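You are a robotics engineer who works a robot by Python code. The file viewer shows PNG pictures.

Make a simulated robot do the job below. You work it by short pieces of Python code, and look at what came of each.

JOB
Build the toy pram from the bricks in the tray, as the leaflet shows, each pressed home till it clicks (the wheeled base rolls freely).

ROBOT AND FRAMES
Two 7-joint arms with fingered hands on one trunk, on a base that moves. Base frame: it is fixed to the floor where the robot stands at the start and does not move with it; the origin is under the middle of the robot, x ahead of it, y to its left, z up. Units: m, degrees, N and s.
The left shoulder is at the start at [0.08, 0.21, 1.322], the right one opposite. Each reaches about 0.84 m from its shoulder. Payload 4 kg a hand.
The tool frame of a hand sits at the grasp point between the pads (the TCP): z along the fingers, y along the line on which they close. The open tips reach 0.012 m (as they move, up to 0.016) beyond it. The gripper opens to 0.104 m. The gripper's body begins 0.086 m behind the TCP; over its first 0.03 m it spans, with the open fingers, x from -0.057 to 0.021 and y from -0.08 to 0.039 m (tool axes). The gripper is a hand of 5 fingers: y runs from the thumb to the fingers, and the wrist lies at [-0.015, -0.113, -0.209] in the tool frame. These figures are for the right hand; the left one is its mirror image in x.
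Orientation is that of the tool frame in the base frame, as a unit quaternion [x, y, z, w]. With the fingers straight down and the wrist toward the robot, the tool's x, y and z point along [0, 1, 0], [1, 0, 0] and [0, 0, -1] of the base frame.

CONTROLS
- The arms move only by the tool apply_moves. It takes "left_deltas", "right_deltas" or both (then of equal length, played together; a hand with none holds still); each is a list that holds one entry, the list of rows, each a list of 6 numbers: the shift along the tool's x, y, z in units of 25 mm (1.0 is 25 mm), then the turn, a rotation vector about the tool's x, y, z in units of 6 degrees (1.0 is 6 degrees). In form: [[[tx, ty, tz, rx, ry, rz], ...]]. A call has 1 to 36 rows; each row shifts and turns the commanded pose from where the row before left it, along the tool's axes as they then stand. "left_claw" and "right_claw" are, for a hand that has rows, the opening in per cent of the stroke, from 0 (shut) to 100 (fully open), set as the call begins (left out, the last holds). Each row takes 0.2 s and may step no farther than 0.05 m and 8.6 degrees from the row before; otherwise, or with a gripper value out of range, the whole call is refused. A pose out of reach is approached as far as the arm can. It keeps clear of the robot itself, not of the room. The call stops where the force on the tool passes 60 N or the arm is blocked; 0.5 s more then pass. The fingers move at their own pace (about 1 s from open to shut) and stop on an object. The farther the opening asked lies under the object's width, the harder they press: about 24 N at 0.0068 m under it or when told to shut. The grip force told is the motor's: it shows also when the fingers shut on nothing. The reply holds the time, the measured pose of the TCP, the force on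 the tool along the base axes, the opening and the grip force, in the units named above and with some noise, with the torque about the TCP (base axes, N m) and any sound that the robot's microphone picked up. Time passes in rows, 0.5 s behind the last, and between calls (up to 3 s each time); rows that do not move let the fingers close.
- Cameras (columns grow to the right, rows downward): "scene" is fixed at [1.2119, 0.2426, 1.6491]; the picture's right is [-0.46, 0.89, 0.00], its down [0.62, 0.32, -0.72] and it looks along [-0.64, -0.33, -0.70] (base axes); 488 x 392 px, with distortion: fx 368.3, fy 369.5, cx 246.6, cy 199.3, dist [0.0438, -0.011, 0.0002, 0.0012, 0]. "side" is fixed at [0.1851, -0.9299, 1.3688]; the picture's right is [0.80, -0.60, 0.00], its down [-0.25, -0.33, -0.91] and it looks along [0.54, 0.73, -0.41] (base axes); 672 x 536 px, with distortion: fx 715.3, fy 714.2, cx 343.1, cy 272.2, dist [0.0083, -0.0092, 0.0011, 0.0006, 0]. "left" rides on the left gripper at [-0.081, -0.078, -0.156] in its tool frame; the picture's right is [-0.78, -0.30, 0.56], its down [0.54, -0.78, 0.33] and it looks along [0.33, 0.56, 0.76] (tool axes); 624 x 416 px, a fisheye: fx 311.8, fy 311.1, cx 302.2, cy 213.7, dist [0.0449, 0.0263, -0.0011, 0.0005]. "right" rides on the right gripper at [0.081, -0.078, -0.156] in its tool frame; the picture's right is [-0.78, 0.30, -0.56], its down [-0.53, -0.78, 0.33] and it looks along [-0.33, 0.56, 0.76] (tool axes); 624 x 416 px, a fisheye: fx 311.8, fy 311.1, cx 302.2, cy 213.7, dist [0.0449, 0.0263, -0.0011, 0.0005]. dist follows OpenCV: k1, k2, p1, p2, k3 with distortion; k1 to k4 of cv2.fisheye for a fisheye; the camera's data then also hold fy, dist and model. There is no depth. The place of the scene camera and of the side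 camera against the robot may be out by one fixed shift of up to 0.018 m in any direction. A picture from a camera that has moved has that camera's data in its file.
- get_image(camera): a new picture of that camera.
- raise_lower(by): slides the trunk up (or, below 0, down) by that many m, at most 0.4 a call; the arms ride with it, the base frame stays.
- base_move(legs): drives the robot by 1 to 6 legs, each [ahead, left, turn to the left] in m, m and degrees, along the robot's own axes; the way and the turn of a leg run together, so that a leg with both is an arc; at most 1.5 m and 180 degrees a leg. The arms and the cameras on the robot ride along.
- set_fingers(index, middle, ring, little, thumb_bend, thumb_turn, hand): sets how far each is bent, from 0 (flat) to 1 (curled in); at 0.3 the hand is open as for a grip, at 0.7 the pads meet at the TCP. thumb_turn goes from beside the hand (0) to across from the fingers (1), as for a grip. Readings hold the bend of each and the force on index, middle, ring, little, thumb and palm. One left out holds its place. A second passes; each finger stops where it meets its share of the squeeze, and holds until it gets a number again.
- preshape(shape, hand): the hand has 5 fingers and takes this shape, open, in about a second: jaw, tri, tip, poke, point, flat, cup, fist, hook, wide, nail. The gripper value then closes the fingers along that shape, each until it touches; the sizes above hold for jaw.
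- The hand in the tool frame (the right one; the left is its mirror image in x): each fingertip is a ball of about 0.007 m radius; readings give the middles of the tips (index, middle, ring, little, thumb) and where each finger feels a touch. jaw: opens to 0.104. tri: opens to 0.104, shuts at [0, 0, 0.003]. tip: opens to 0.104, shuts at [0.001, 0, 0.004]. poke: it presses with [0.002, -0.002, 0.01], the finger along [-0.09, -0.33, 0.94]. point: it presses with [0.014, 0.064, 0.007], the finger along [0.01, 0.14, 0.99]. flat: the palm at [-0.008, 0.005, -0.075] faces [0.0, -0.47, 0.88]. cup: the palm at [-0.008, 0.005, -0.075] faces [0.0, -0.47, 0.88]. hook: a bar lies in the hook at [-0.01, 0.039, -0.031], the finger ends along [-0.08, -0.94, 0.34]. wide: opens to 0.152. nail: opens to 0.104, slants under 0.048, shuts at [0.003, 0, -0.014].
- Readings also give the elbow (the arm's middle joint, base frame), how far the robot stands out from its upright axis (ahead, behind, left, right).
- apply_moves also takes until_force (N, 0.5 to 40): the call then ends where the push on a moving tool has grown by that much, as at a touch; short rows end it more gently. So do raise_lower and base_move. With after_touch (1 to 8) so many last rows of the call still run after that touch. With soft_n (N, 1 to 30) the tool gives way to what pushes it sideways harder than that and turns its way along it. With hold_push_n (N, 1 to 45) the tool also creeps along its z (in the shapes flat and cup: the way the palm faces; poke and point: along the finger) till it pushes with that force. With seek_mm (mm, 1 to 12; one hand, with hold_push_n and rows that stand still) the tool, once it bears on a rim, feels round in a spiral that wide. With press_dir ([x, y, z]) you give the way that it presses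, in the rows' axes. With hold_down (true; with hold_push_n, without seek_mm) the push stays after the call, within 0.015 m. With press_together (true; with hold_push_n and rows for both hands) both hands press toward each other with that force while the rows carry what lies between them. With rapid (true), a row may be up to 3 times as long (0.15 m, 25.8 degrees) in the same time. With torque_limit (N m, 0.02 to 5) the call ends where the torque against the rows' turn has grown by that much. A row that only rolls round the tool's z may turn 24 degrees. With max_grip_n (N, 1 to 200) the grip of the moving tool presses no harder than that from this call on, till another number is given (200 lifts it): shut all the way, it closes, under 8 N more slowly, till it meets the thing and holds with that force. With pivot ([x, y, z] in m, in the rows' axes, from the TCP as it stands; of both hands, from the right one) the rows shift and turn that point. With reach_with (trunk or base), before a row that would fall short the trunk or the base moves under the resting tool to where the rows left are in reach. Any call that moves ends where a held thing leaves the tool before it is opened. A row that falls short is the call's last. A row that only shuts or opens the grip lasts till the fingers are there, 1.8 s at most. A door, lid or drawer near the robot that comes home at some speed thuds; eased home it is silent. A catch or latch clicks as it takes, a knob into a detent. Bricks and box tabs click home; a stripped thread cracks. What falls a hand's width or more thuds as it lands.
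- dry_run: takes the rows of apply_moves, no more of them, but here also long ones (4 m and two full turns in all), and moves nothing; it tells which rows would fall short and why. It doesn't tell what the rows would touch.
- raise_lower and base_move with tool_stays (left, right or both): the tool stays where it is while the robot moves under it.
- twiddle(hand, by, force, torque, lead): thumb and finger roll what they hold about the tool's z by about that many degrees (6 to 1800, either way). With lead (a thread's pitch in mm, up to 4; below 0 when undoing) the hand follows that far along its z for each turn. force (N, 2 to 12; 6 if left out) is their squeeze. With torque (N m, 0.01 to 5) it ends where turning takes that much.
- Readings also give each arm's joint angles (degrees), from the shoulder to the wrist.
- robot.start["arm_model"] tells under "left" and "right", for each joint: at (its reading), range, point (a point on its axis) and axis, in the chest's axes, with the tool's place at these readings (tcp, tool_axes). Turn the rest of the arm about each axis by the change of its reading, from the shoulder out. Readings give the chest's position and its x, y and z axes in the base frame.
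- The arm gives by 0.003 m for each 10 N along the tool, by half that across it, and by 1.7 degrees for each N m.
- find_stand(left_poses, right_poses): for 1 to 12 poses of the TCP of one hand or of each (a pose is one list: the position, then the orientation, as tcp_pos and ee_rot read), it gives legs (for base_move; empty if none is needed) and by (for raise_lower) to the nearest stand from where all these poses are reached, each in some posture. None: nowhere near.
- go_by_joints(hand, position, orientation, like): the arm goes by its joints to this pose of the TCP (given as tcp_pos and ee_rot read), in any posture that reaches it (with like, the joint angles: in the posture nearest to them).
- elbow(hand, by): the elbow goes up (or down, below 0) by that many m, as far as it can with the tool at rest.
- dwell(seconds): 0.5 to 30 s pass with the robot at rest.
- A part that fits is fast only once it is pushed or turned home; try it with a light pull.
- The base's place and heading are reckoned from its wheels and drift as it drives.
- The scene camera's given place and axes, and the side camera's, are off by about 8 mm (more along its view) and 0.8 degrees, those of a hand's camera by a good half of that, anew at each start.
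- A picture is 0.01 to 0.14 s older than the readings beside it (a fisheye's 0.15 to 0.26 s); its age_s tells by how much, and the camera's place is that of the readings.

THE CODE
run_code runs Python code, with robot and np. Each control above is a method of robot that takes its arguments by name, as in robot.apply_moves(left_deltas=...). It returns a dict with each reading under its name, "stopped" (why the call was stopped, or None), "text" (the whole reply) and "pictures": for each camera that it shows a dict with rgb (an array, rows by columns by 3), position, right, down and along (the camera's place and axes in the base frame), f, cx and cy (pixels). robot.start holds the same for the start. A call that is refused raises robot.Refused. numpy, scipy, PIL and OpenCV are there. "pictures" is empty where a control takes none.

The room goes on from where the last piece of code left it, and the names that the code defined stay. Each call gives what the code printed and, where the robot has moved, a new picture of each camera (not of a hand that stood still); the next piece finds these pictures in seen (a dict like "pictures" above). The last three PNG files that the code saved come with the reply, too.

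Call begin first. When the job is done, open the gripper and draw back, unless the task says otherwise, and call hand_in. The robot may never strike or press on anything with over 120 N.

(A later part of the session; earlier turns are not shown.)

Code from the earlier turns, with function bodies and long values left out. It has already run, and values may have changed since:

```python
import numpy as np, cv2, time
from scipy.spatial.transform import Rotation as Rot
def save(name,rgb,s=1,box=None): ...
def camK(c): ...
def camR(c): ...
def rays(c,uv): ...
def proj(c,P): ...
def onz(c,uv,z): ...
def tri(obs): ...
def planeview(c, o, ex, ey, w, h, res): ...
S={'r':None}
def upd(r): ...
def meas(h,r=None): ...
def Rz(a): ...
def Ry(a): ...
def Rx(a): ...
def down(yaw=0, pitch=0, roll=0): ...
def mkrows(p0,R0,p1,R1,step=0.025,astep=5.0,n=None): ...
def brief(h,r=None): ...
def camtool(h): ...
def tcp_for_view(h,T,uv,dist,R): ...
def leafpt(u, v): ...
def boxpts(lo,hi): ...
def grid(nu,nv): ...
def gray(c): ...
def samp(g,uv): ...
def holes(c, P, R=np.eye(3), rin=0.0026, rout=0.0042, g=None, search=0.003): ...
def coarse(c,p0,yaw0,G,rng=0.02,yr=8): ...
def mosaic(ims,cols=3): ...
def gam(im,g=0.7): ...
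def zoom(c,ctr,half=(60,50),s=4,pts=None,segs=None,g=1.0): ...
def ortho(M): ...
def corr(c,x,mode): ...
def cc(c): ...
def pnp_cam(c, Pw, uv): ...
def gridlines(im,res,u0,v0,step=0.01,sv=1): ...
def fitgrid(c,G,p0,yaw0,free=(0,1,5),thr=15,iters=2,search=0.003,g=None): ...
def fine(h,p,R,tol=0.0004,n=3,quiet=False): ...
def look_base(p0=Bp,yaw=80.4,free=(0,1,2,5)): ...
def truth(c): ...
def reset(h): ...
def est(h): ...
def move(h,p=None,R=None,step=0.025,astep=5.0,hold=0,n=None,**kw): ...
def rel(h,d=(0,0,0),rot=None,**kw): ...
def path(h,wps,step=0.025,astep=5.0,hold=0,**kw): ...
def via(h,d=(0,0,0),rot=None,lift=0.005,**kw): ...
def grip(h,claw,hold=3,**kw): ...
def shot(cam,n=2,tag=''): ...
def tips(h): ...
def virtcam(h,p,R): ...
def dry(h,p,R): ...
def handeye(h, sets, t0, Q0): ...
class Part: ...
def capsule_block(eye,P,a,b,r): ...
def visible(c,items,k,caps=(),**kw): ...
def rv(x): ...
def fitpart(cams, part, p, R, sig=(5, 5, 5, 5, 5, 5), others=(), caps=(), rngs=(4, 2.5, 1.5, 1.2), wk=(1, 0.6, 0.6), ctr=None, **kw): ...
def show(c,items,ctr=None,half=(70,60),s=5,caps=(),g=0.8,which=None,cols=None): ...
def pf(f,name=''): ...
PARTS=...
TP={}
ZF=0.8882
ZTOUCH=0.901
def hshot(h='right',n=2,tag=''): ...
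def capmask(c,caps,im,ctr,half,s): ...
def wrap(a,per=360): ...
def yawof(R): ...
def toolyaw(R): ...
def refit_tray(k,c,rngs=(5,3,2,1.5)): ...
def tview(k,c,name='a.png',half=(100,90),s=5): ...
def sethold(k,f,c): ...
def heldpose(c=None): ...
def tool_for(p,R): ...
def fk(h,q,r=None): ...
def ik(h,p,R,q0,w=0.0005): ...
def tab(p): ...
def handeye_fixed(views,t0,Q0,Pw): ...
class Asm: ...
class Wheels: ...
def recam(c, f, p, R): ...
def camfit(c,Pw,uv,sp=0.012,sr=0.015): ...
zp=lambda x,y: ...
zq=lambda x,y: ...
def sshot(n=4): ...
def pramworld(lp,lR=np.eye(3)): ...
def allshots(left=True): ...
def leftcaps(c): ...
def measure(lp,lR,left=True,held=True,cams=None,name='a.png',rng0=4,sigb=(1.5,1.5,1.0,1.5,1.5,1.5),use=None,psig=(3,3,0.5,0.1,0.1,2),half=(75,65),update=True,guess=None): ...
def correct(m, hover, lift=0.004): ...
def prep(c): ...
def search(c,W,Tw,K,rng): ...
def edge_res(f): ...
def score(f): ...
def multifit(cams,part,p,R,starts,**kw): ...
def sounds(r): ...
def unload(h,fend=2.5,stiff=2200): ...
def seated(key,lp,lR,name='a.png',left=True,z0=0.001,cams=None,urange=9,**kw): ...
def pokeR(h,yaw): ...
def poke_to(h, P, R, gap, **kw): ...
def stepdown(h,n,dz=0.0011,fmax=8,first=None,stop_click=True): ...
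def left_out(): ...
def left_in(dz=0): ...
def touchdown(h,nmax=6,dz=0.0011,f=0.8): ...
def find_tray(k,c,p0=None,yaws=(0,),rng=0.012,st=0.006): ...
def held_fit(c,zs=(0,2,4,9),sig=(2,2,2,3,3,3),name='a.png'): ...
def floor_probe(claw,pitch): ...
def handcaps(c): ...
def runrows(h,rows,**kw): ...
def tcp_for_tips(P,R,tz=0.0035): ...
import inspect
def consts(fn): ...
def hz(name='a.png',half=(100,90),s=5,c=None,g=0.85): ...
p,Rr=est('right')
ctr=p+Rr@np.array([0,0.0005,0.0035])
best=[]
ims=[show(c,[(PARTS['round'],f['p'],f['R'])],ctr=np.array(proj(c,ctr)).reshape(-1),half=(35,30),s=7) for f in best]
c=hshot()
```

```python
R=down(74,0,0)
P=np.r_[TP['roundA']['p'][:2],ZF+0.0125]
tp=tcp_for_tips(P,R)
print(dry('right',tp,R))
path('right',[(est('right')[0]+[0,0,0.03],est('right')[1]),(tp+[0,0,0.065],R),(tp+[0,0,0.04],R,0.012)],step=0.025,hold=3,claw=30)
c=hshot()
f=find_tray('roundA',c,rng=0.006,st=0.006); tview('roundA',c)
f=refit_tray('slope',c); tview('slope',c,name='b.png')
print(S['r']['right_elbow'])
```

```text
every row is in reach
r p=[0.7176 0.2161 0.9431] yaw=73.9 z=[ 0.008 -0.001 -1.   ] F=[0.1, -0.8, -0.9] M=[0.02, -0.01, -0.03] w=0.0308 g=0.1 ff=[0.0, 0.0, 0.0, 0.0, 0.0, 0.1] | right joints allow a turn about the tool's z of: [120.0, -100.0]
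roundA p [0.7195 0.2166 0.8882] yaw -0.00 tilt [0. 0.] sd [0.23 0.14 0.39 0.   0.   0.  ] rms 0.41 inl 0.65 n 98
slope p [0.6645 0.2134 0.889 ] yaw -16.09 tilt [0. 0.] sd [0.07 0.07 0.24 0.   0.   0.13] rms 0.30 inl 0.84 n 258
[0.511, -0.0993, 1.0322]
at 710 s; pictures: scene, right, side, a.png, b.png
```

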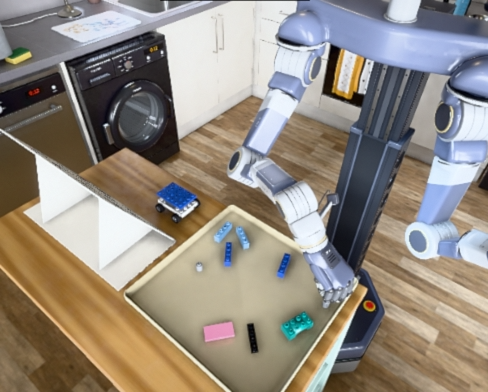

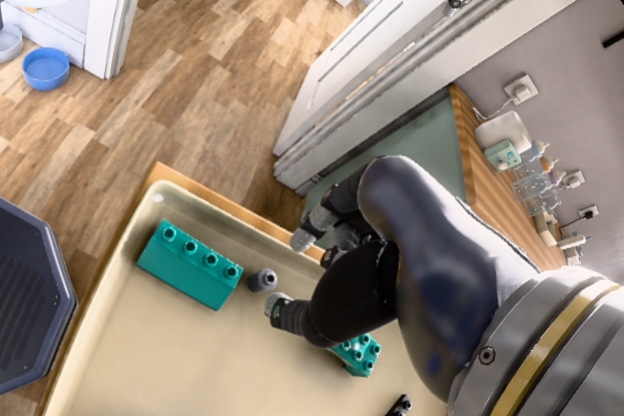

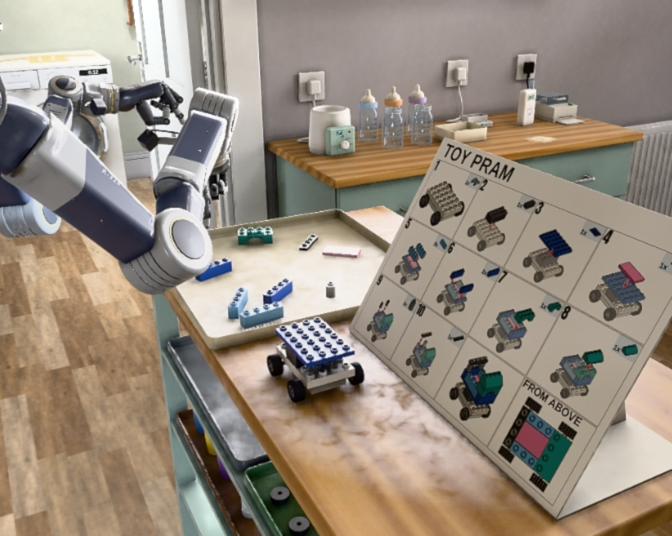

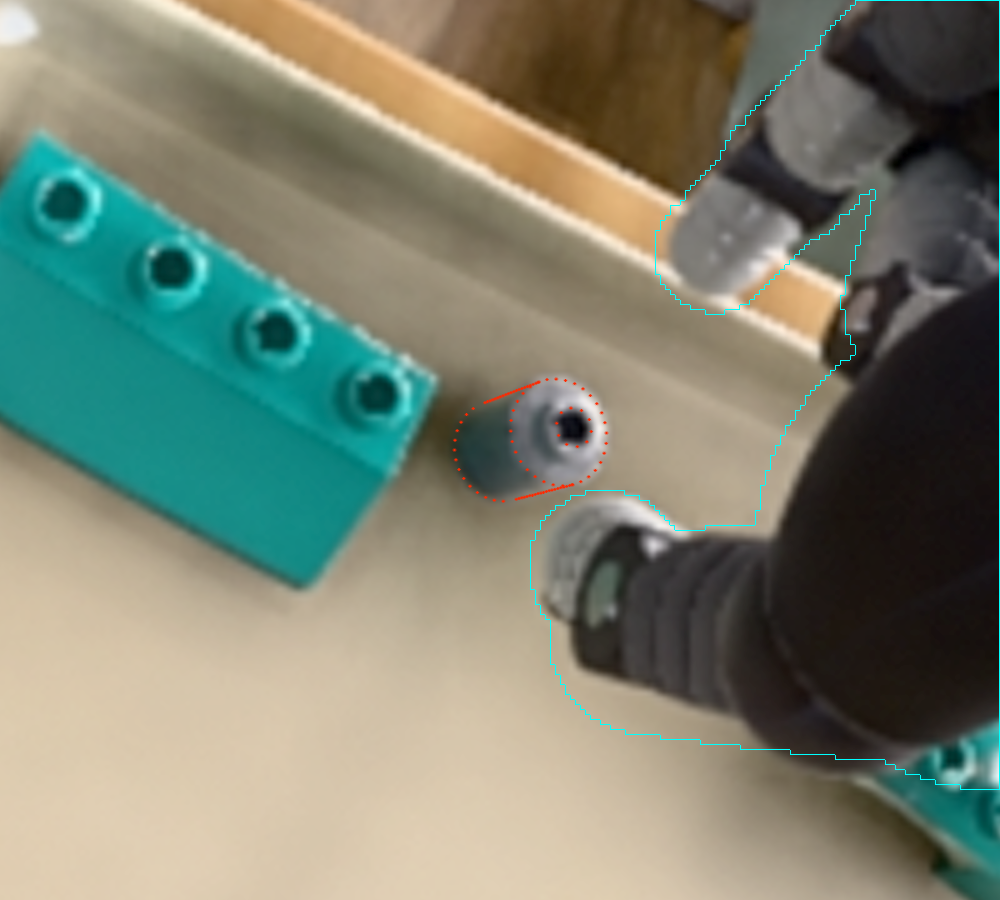

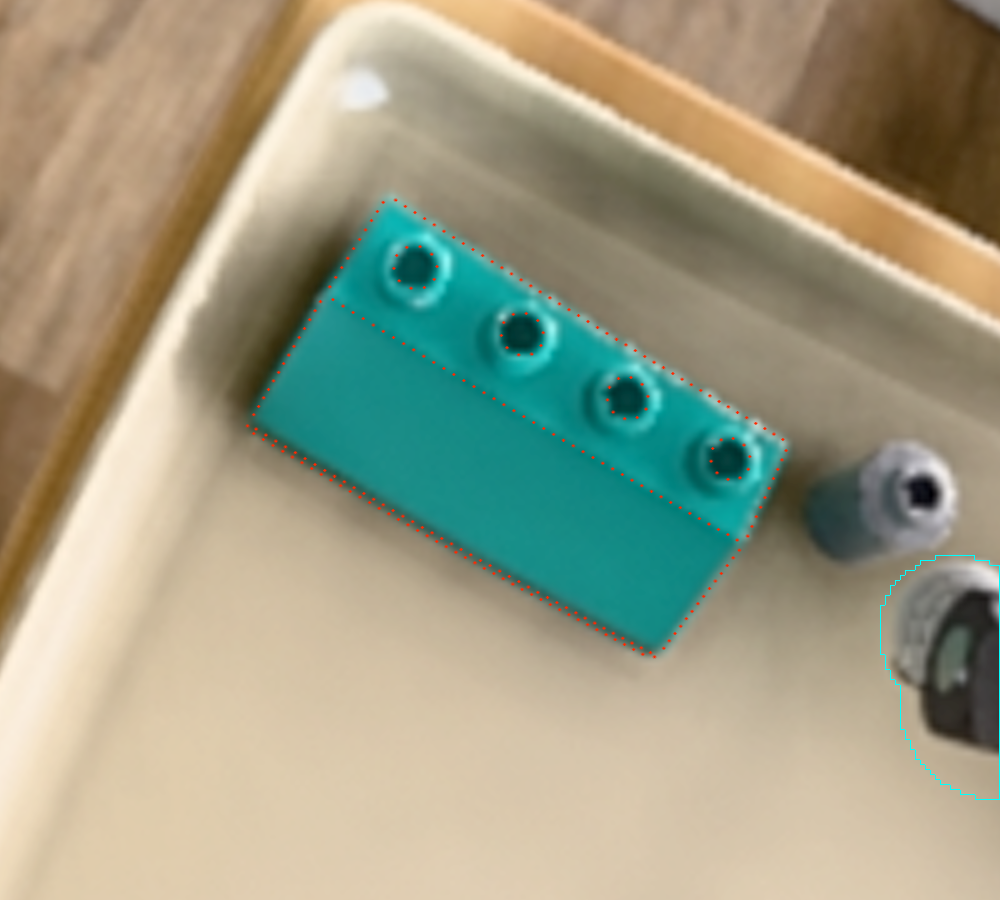

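```python
for uv in [(160,180),(200,197),(250,222),(290,243)]:
    print('rim',uv,tab(onz(c,np.array([uv],float),0.905)))
ctr=np.array(proj(c,TP['roundA']['p'])).reshape(-1)
print(ctr)
for q in [(100,105),(400,245),(800,432)]:
    uv=np.array([[round(ctr[0])-100+q[0]/5,round(ctr[1])-90+q[1]/5]])
    print('wall foot',tab(onz(c,uv,ZF)))
print(tab(TP['roundA']['p']),tab(TP['slope']['p']))
ctr=np.array(proj(c,TP['slope']['p'])).reshape(-1)
for q in [(235,400),(60,740),(390,130)]:
    uv=np.array([[round(ctr[0])-100+q[0]/5,round(ctr[1])-90+q[1]/5]])
    print('front wall foot',tab(onz(c,uv,ZF)))
```

```text
rim (160, 180) [[0.576 0.366 0.905]]
rim (200, 197) [[0.606 0.369 0.905]]
rim (250, 222) [[0.648 0.37  0.905]]
rim (290, 243) [[0.685 0.369 0.905]]
[255.6439 282.6847]
wall foot [[0.597 0.356 0.888]]
wall foot [[0.648 0.357 0.888]]
wall foot [[0.727 0.357 0.888]]
[[0.673 0.334 0.888]] [[0.62  0.321 0.889]]
front wall foot [[0.584 0.312 0.888]]
front wall foot [[0.58  0.263 0.888]]
front wall foot [[0.587 0.357 0.888]]
at 710 s; pictures: none, as the robot has not moved
```

```python
P=np.r_[TP['roundA']['p'][:2],ZF+0.0135]
tp=tcp_for_tips(P,R)
move('right',tp+[0,0,0.02],R,step=0.008,hold=2,claw=24)
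c=hshot(); f=refit_tray('roundA',c)
P=np.r_[TP['roundA']['p'][:2],ZF+0.0135]
tp=tcp_for_tips(P,R)
r=move('right',tp,R,step=0.004,hold=2,until_force=4)
c=hshot(); tview('roundA',c)
if not r['stopped'] and max(r['right_finger forces'])<0.5:
    grip('right',0,hold=8,max_grip_n=5)
    print(np.array(S['r']['right_fingertips'])[[0,4]].round(4), S['r'].get('right_touch'))
    rel('right',[0,0,0.035],step=0.006,hold=2)
    hz('b.png')
```

```text
r p=[0.7202 0.2166 0.9255] yaw=73.8 z=[ 0.002 -0.    -1.   ] F=[-0.3, 0.7, 0.1] M=[0.0, -0.02, 0.02] w=0.0238 g=0.2 ff=[0.1, 0.1, 0.1, 0.1, 0.0, 0.1] | right joints allow a turn about the tool's z of: [130.0, -90.0]
roundA p [0.7198 0.2171 0.8881] yaw 0.00 tilt [-0.  0.] sd [0.24 0.16 0.39 0.   0.   0.  ] rms 0.31 inl 0.82 n 72
r p=[0.7193 0.2174 0.9064] yaw=73.8 z=[ 0.     0.002 -1.   ] F=[-0.6, -0.5, -0.2] M=[0.03, -0.03, 0.02] w=0.0241 g=0.1 ff=[1.4, 0.0, 0.0, 0.0, 0.0, 0.0] | right joints allow a turn about the tool's z of: [180.0, -80.0]
at 714 s; pictures: scene, right, side, a.png
```

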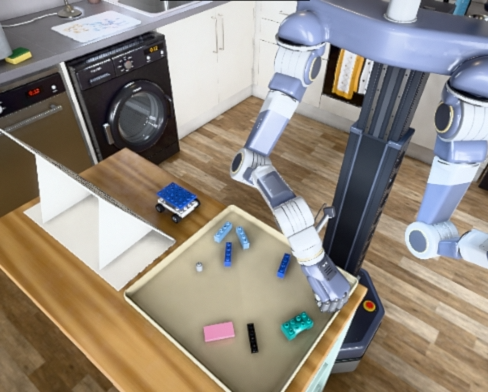

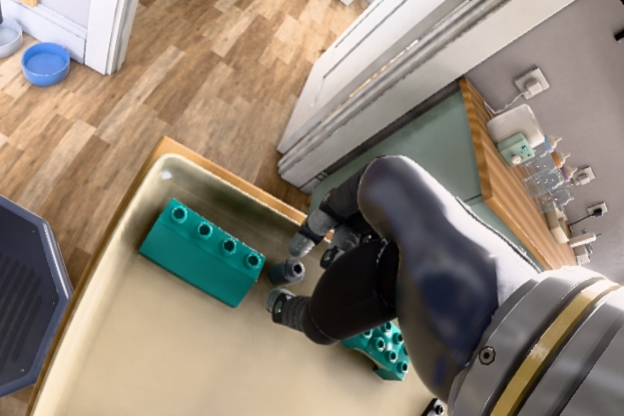

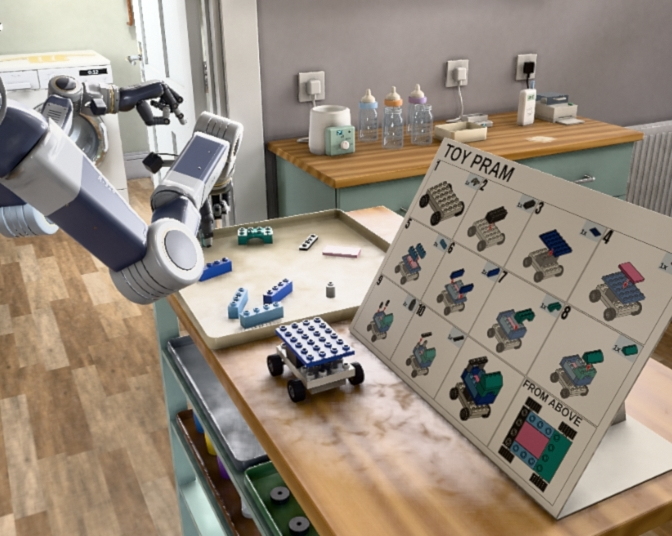

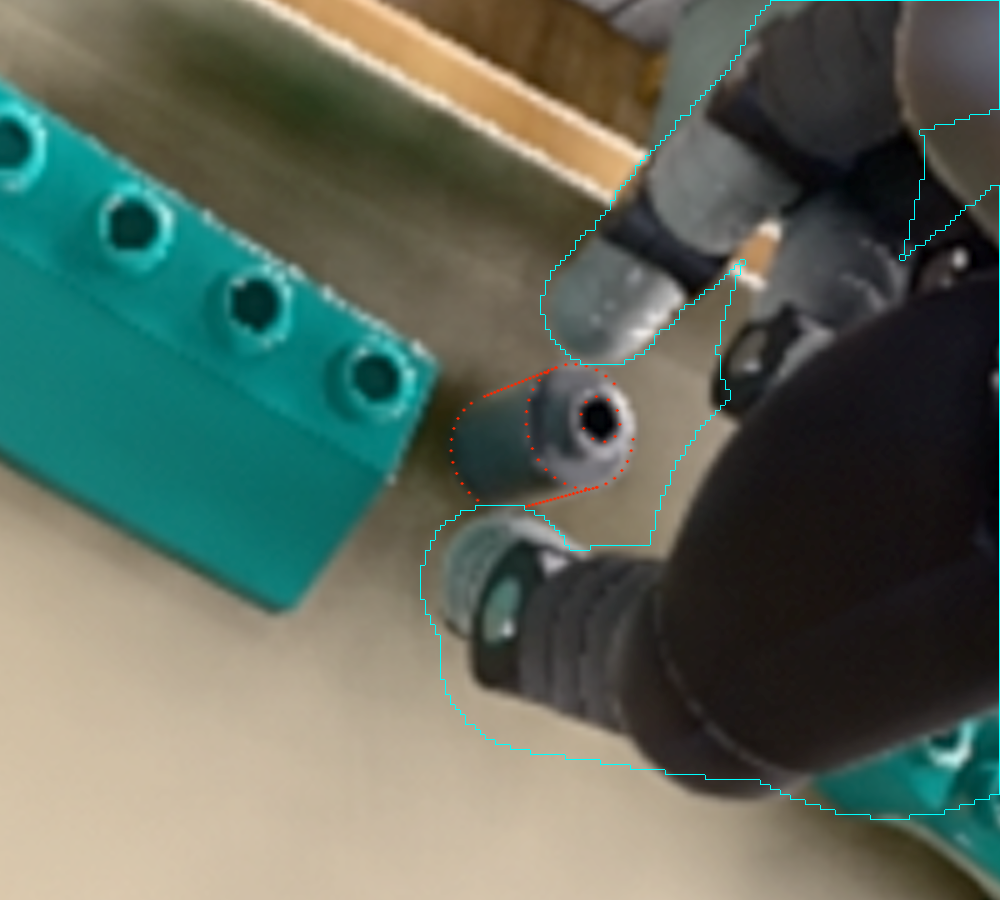

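```python
print(S['r'].get('right_touch'))
grip('right',0,hold=8,max_grip_n=5)
print(np.array(S['r']['right_fingertips'])[[0,4]].round(4), S['r'].get('right_touch'))
rel('right',[0,-0.003,0.035],step=0.006,hold=2)
hz('b.png')
print(np.array(S['r']['right_fingertips'])[[0,4]].round(4), S['r'].get('right_touch'))
```

```text
[[0.0023, 0.0284, -0.0008], None, None, None, None]
r p=[0.7194 0.2177 0.9064] yaw=73.8 z=[ 0.002 -0.    -1.   ] F=[0.2, -1.5, -0.2] M=[-0.01, 0.0, 0.0] w=0.009 g=5.0 ff=[5.2, 0.1, 0.0, 0.0, 5.3, 0.1] | right joints allow a turn about the tool's z of: [180.0, -80.0]
[[ 0.0013  0.0119  0.0034]
 [-0.0009 -0.0143  0.003 ]] [[-0.0005, 0.008, 0.0046], None, None, None, [0.0001, -0.0077, 0.003]]
r p=[0.7194 0.2139 0.9412] yaw=73.8 z=[ 0.  0. -1.] F=[0.5, 0.4, 0.4] M=[-0.01, -0.02, 0.03] w=0.0089 g=4.7 ff=[5.2, 0.1, 0.0, 0.0, 5.2, 0.0] | right joints allow a turn about the tool's z of: [120.0, -90.0]
[[ 0.0013  0.0119  0.0034]
 [-0.0009 -0.0143  0.003 ]] [[0.0004, 0.0074, 0.0042], None, None, None, [0.0, -0.0086, 0.0035]]
at 719 s; pictures: scene, right, side, b.png
```

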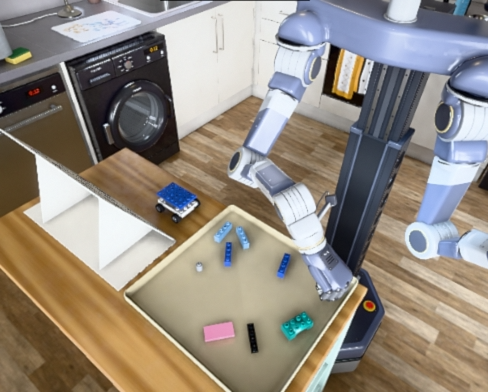

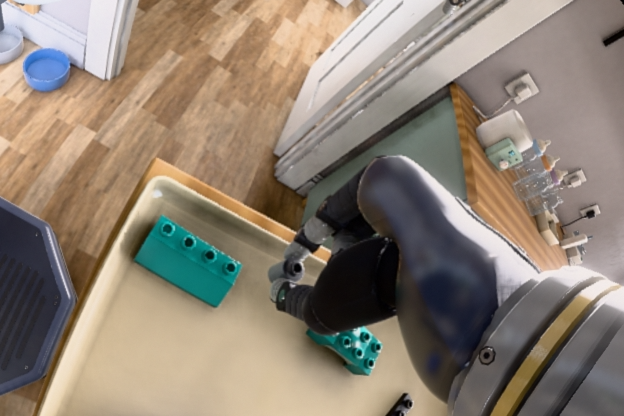

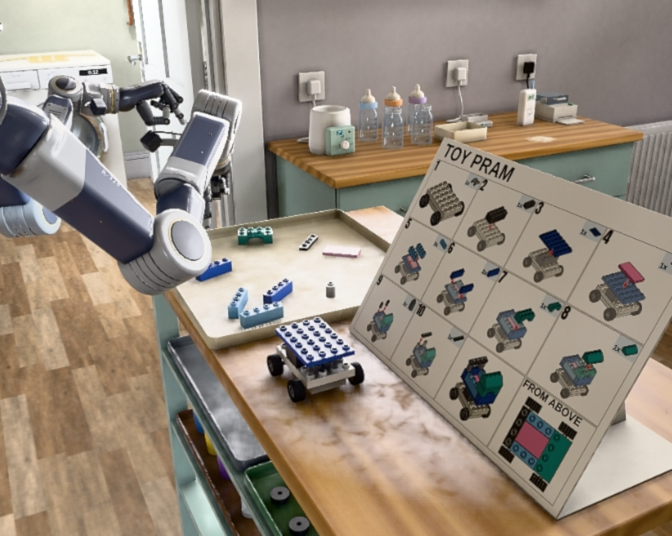

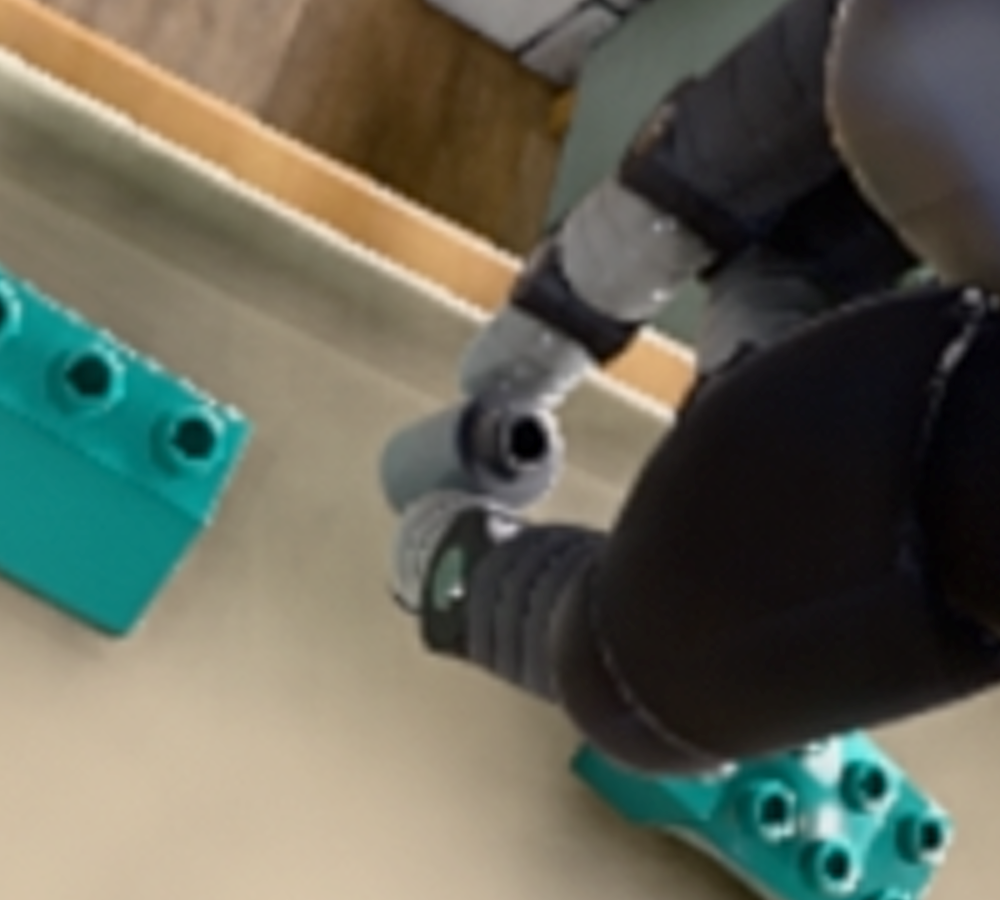

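```python
R2=down(40,0,0)
zg=0.9064
tp2=np.array([0.825,-0.085,zg])
path('right',[(est('right')[0]+[0.005,-0.03,0.012],R),(tp2+[0,0,0.04],R2),(tp2+[0,0,0.004],R2,0.008)],step=0.02,hold=3)
stepdown('right',5,dz=0.0011,fmax=0.9)
grip('right',26,hold=4)
rel('right',[0,0,0.035],step=0.008,hold=2)
c=hshot()
TP['roundA']['p']=np.array([0.825,-0.085,ZF])
f=find_tray('roundA',c,rng=0.004,st=0.004); tview('roundA',c)
```

```text
r p=[ 0.8259 -0.086   0.9098] yaw=40.3 z=[-0.002 -0.004 -1.   ] F=[0.1, -0.3, 0.7] M=[-0.01, 0.03, 0.03] w=0.0089 g=5.0 ff=[5.0, 0.0, 0.0, 0.1, 5.1, 0.0] | right joints allow a turn about the tool's z of: [170.0, -70.0]
down 1.1 p [0.8255, -0.0848, 0.9092] F [-0.32  0.44  0.06] ff [5.1, 0.0, 5.0] tip [ 1.3 11.9  3.4] []
down 2.2 p [0.8252, -0.0836, 0.9082] F [ 0.17 -0.13 -0.28] ff [5.2, 0.0, 5.0] tip [ 1.3 11.9  3.4] []
down 3.3 p [0.8252, -0.0847, 0.9077] F [-0.19 -0.16 -0.45] ff [5.1, 0.0, 5.1] tip [ 1.3 11.9  3.4] []
down 4.4 p [0.8255, -0.0856, 0.9057] F [ 0.32 -0.37  0.91] ff [5.6, 0.0, 5.5] tip [ 1.3 11.9  3.4] []
r p=[ 0.8254 -0.0855  0.9053] yaw=40.3 z=[-0.002 -0.004 -1.   ] F=[0.3, 0.6, 0.1] M=[-0.01, -0.04, 0.03] w=0.0253 g=0.1 ff=[0.1, 0.0, 0.0, 0.0, 0.0, 0.0] | right joints allow a turn about the tool's z of: [170.0, -70.0]
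r p=[ 0.8255 -0.0844  0.9404] yaw=40.4 z=[-0.003  0.003 -1.   ] F=[1.2, -0.2, 0.1] M=[-0.01, -0.01, 0.0] w=0.0253 g=0.1 ff=[0.1, 0.1, 0.0, 0.1, 0.1, 0.0] | right joints allow a turn about the tool's z of: [170.0, -70.0]
roundA p [ 0.8241 -0.0849  0.8879] yaw -0.00 tilt [-0. -0.] sd [0.24 0.09 0.39 0.   0.   0.  ] rms 0.48 inl 0.53 n 98
at 732 s; pictures: scene, right, side, a.png
```

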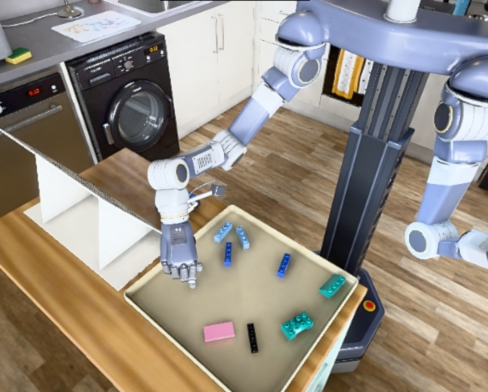

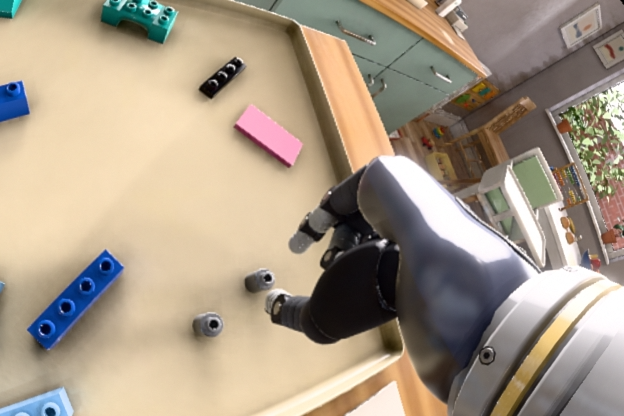

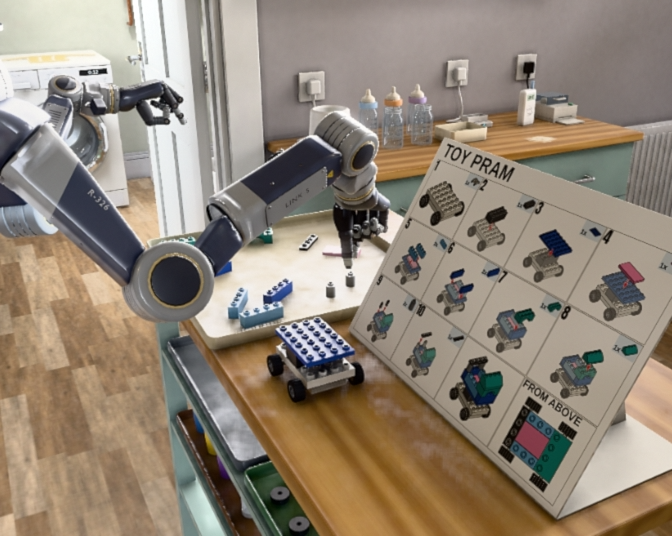

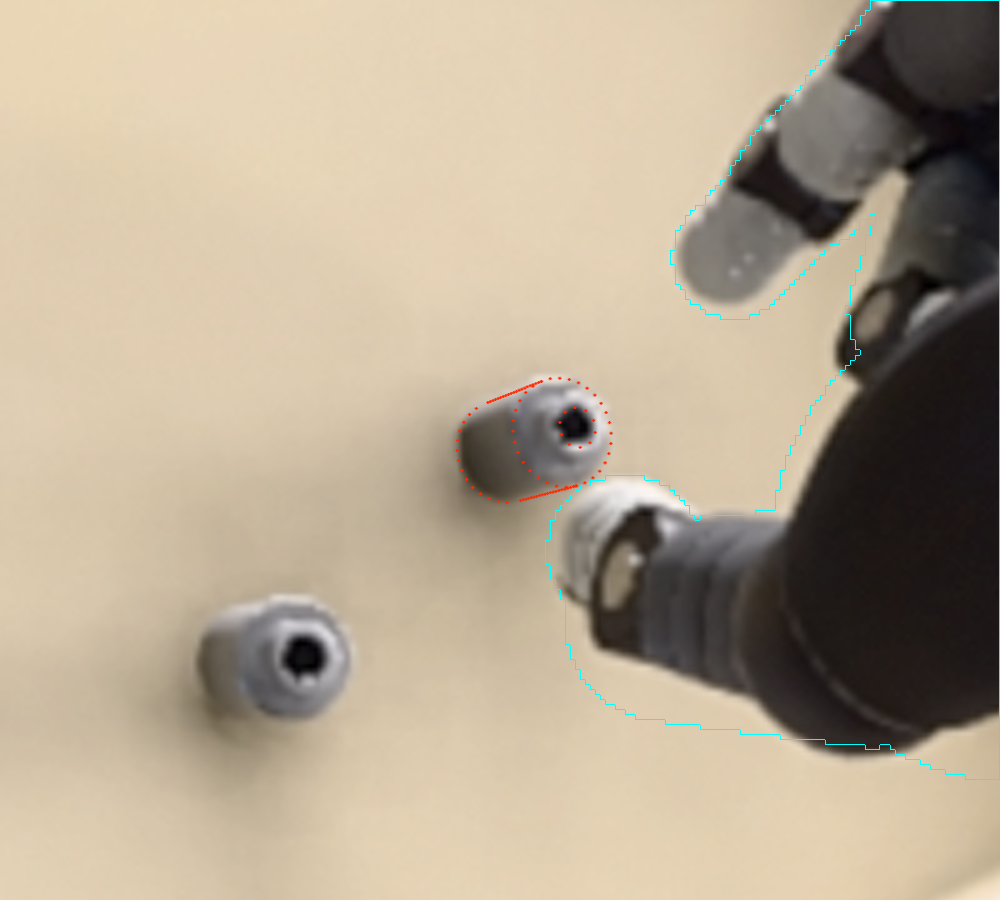

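```python
rel('right',[0,0,0.03],step=0.015)
upd(robot.preshape(shape='tri',hand='right'))
R=down(59.4,0,0)
P=np.r_[TP['arch']['p'][:2],ZTOUCH+0.007]
print(dry('right',P,R))
path('right',[(P+[0,0,0.065],R),(P+[0,0,0.04],R,0.012)],step=0.025,hold=3,claw=45,max_grip_n=200)
c=hshot()
f=refit_tray('arch',c); tview('arch',c,half=(80,70),s=6)
cs=sshot(); save('b.png',zoom(cs,np.array(proj(cs,TP['arch']['p'])).reshape(-1),(40,30),12))
print(np.array(S['r']['right_fingertips']).round(4))
print(type(PARTS['arch']), [ (k,type(v)) for k,v in vars(PARTS['arch']).items()] if hasattr(PARTS['arch'],'__dict__') else '')
```

```text
r p=[ 0.8254 -0.0839  0.9705] yaw=40.4 z=[-0.003  0.003 -1.   ] F=[-0.6, -1.0, -0.8] M=[0.0, 0.0, -0.01] w=0.0253 g=0.0 ff=[0.0, 0.1, 0.0, 0.0, 0.0, 0.1] | right joints allow a turn about the tool's z of: [180.0, -80.0]
every row is in reach
r p=[0.8018 0.1795 0.9486] yaw=59.4 z=[ 0.002 -0.001 -1.   ] F=[-0.5, -1.6, 0.5] M=[-0.03, 0.0, 0.0] w=0.0461 g=0.1 ff=[0.0, 0.1, 0.0, 0.1, 0.0, 0.0] | right joints allow a turn about the tool's z of: [140.0, -60.0]
arch p [0.8031 0.1788 0.8879] yaw -30.74 tilt [ 0. -0.] sd [0.17 0.09 0.31 0.   0.   0.19] rms 0.33 inl 0.80 n 231
[[ 0.0091  0.0311  0.0038]
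 [-0.0092  0.0298  0.0042]
 [-0.0247 -0.0072 -0.0561]
 [-0.0369 -0.0086 -0.0615]
 [-0.0003 -0.0316  0.0032]]
<class 'Part'> [('name', <class 'str'>), ('nx', <class 'int'>), ('ny', <class 'int'>), ('h', <class 'float'>), ('solids', <class 'list'>), ('E', <class 'list'>), ('cyl', <class 'list'>), ('rnd', <class 'bool'>), ('a', <class 'float'>), ('b', <class 'float'>), ('studs', <class 'numpy.ndarray'>)]
at 738 s; pictures: scene, right, side, a.png, b.png
```

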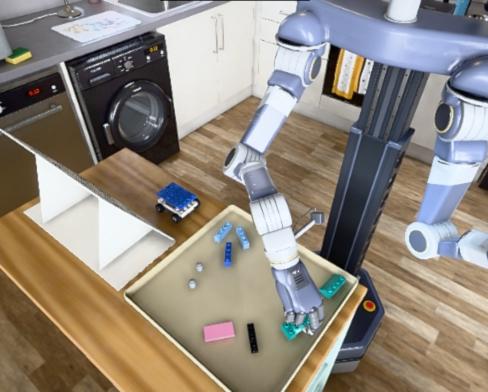

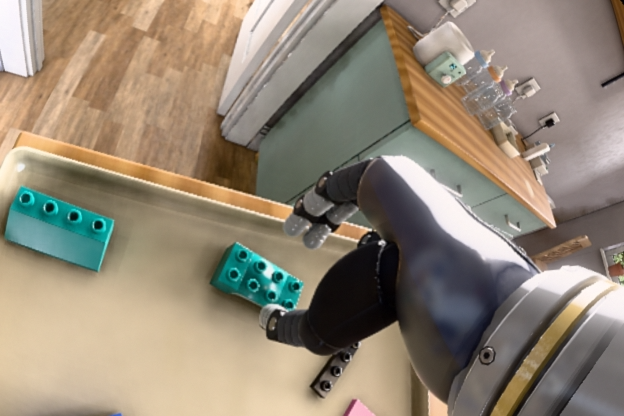

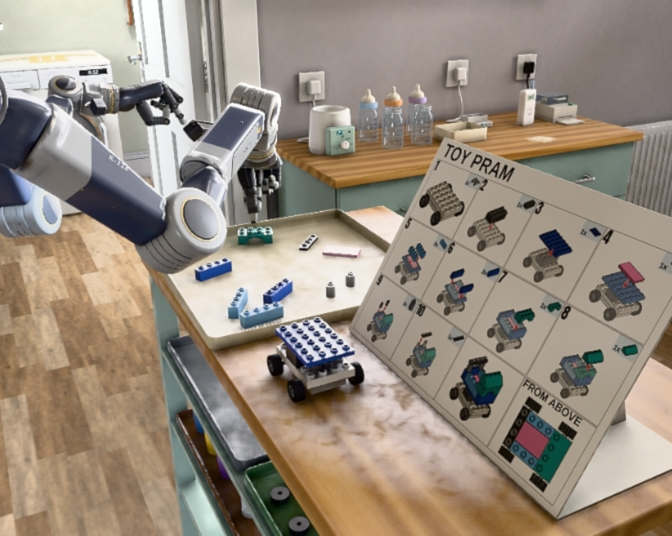

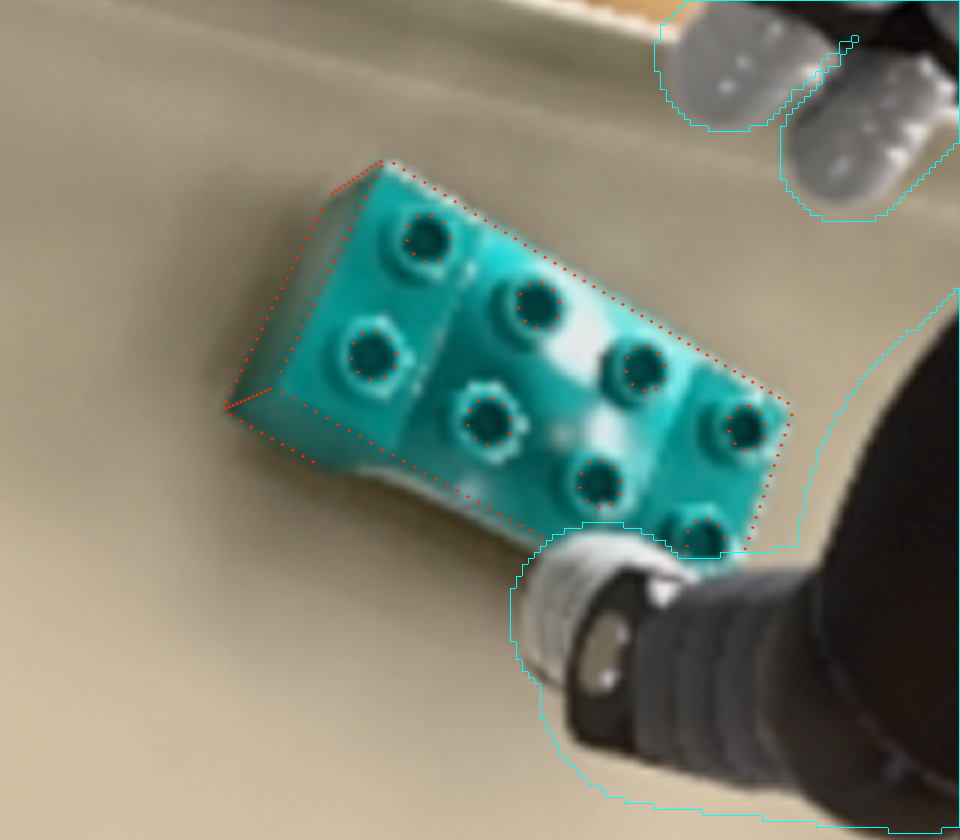

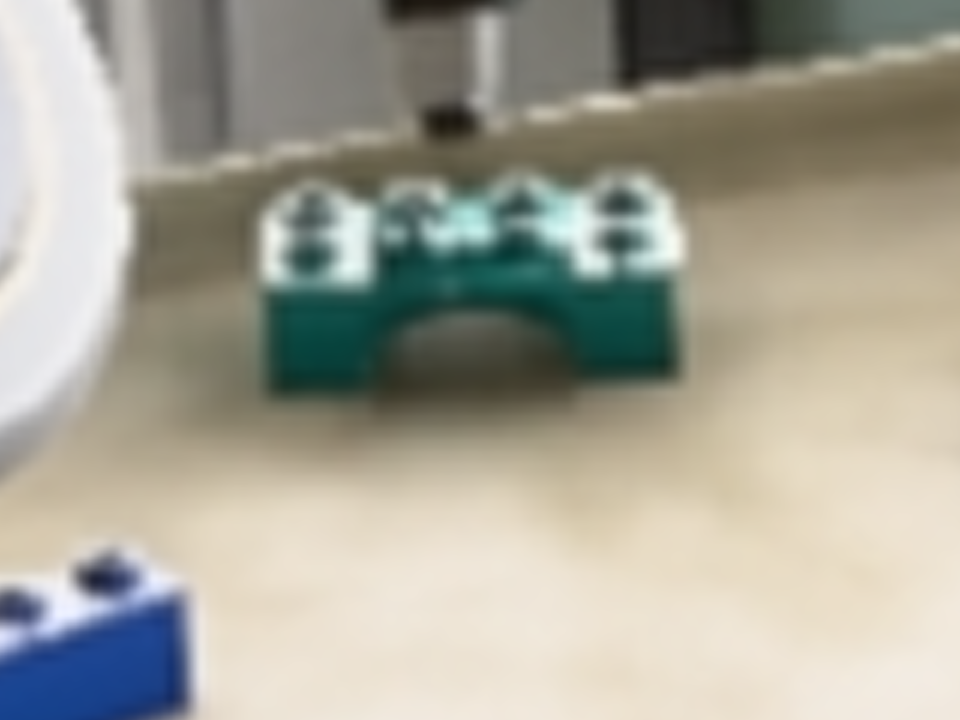

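```python
R=down(-30.7,0,0)
P=np.r_[TP['arch']['p'][:2],ZTOUCH+0.004]
print(dry('right',P,R))
path('right',[(P+[0,0,0.05],R),(P+[0,0,0.028],R,0.012)],step=0.025,astep=6,hold=3,claw=76)
c=hshot()
f=refit_tray('arch',c); tview('arch',c,half=(100,90),s=5)
print(np.array(S['r']['right_fingertips']).round(4),S['r']['right_elbow'])
```

```text
every row is in reach
r p=[0.8042 0.1798 0.9334] yaw=-30.8 z=[ 0.  0. -1.] F=[0.6, -0.1, 0.4] M=[0.02, 0.05, 0.02] w=0.0781 g=0.1 ff=[0.1, 0.1, 0.0, 0.0, 0.0, 0.1] | right joints allow a turn about the tool's z of: [50.0, -150.0]
arch p [0.8028 0.1785 0.8877] yaw -30.35 tilt [0. 0.] sd [0.07 0.17 0.27 0.   0.   0.13] rms 0.31 inl 0.74 n 261
[[ 0.0078  0.0452  0.0038]
 [-0.0092  0.046   0.0035]
 [-0.0247 -0.0072 -0.0561]
 [-0.0369 -0.0086 -0.0615]
 [ 0.0002 -0.0483  0.0027]] [0.5318, -0.0121, 1.057]
at 743 s; pictures: scene, right, side, a.png
```

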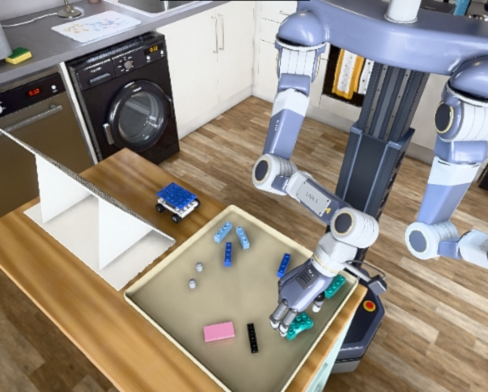

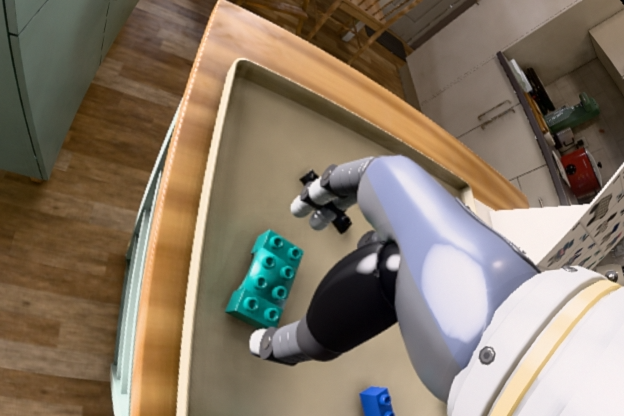

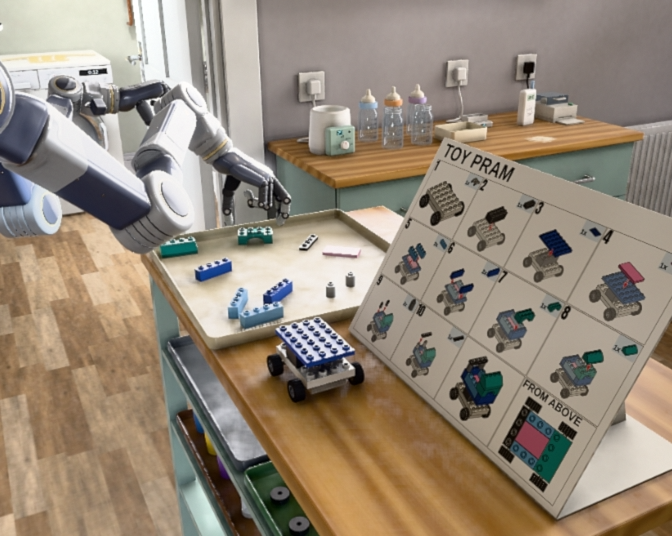

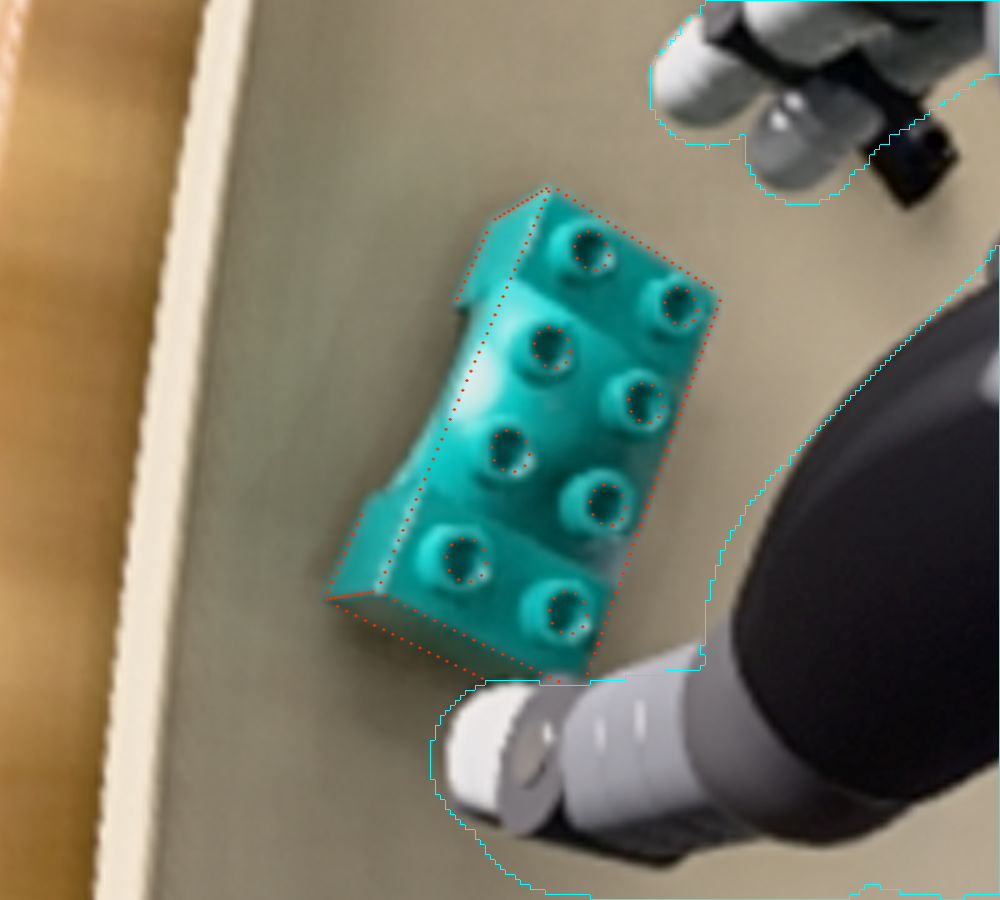

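```python
def pickhere(k,yawoff=0,dz=0.004,off=(0,0),fn=8,lift=0.04,yaw=None):
    f=TP[k]; y=yawof(f['R'])+yawoff if yaw is None else yaw
    R=down(y,0,0)
    P=np.r_[f['p'][:2],ZTOUCH+dz]+R[:,0]*off[0]+R[:,1]*off[1]
    p0,R0=est('right')
    path('right',[(np.r_[P[:2],p0[2]-0.003],R,0.004),(P+[0,0,0.018],R,0.006)],hold=0)
    r=move('right',P,R,step=0.004,hold=2,until_force=4)
    if r['stopped'] or max(r['right_finger forces'])>0.6:
        print('TOUCH',r.get('right_touch')); return False
    grip('right',0,hold=8,max_grip_n=fn)
    print(np.array(S['r']['right_fingertips'])[[0,1,4]].round(4).tolist(), S['r'].get('right_touch'))
    return True
if pickhere('arch',off=(0.0005,0.001)):
    c=hshot(); f=refit_tray('arch',c); sethold('arch',f,c)
    rel('right',[0,0,0.04],step=0.008,hold=2)
    hz()
```

```text
r p=[0.8041 0.179  0.9246] yaw=-30.3 z=[ 0.003 -0.001 -1.   ] F=[-0.2, 0.8, -0.4] M=[-0.01, 0.01, -0.02] w=0.0781 g=0.0 ff=[0.0, 0.1, 0.0, 0.0, 0.0, 0.0] | right joints allow a turn about the tool's z of: [50.0, -150.0]
r p=[0.8037 0.1785 0.904 ] yaw=-30.3 z=[ 0.002  0.004 -1.   ] F=[0.4, -0.3, 0.4] M=[0.01, 0.02, -0.01] w=0.0781 g=0.0 ff=[0.0, 0.0, 0.0, 0.0, 0.0, 0.0] | right joints allow a turn about the tool's z of: [50.0, -150.0]
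r p=[0.8037 0.1786 0.9042] yaw=-30.3 z=[ 0.003  0.002 -1.   ] F=[0.6, 0.6, -0.1] M=[-0.01, -0.02, -0.01] w=0.0584 g=8.3 ff=[3.5, 4.1, 0.0, 0.1, 7.5, 0.1] | right joints allow a turn about the tool's z of: [50.0, -150.0]
[[0.0084, 0.0369, 0.0038], [-0.0078, 0.0364, 0.0039], [0.001, -0.0388, 0.0031]] [[0.0085, 0.0317, 0.0042], [-0.0084, 0.0309, 0.0044], None, None, [0.001, -0.0315, 0.0031]]
arch p [0.8044 0.1777 0.888 ] yaw -30.70 tilt [0. 0.] sd [0.08 0.18 0.26 0.   0.   0.13] rms 0.36 inl 0.69 n 210
held arch t [-0.35  0.81 16.81] long axis [-0.0063  1.      0.    ] up [ 0.0007  0.     -1.    ]
r p=[0.8039 0.1787 0.9447] yaw=-30.3 z=[ 0.002  0.001 -1.   ] F=[-0.5, 0.6, 0.0] M=[0.01, -0.04, 0.05] w=0.0584 g=7.5 ff=[3.4, 4.1, 0.1, 0.1, 7.6, 0.1] | right joints allow a turn about the tool's z of: [50.0, -150.0]
at 751 s; pictures: scene, right, side, a.png
```

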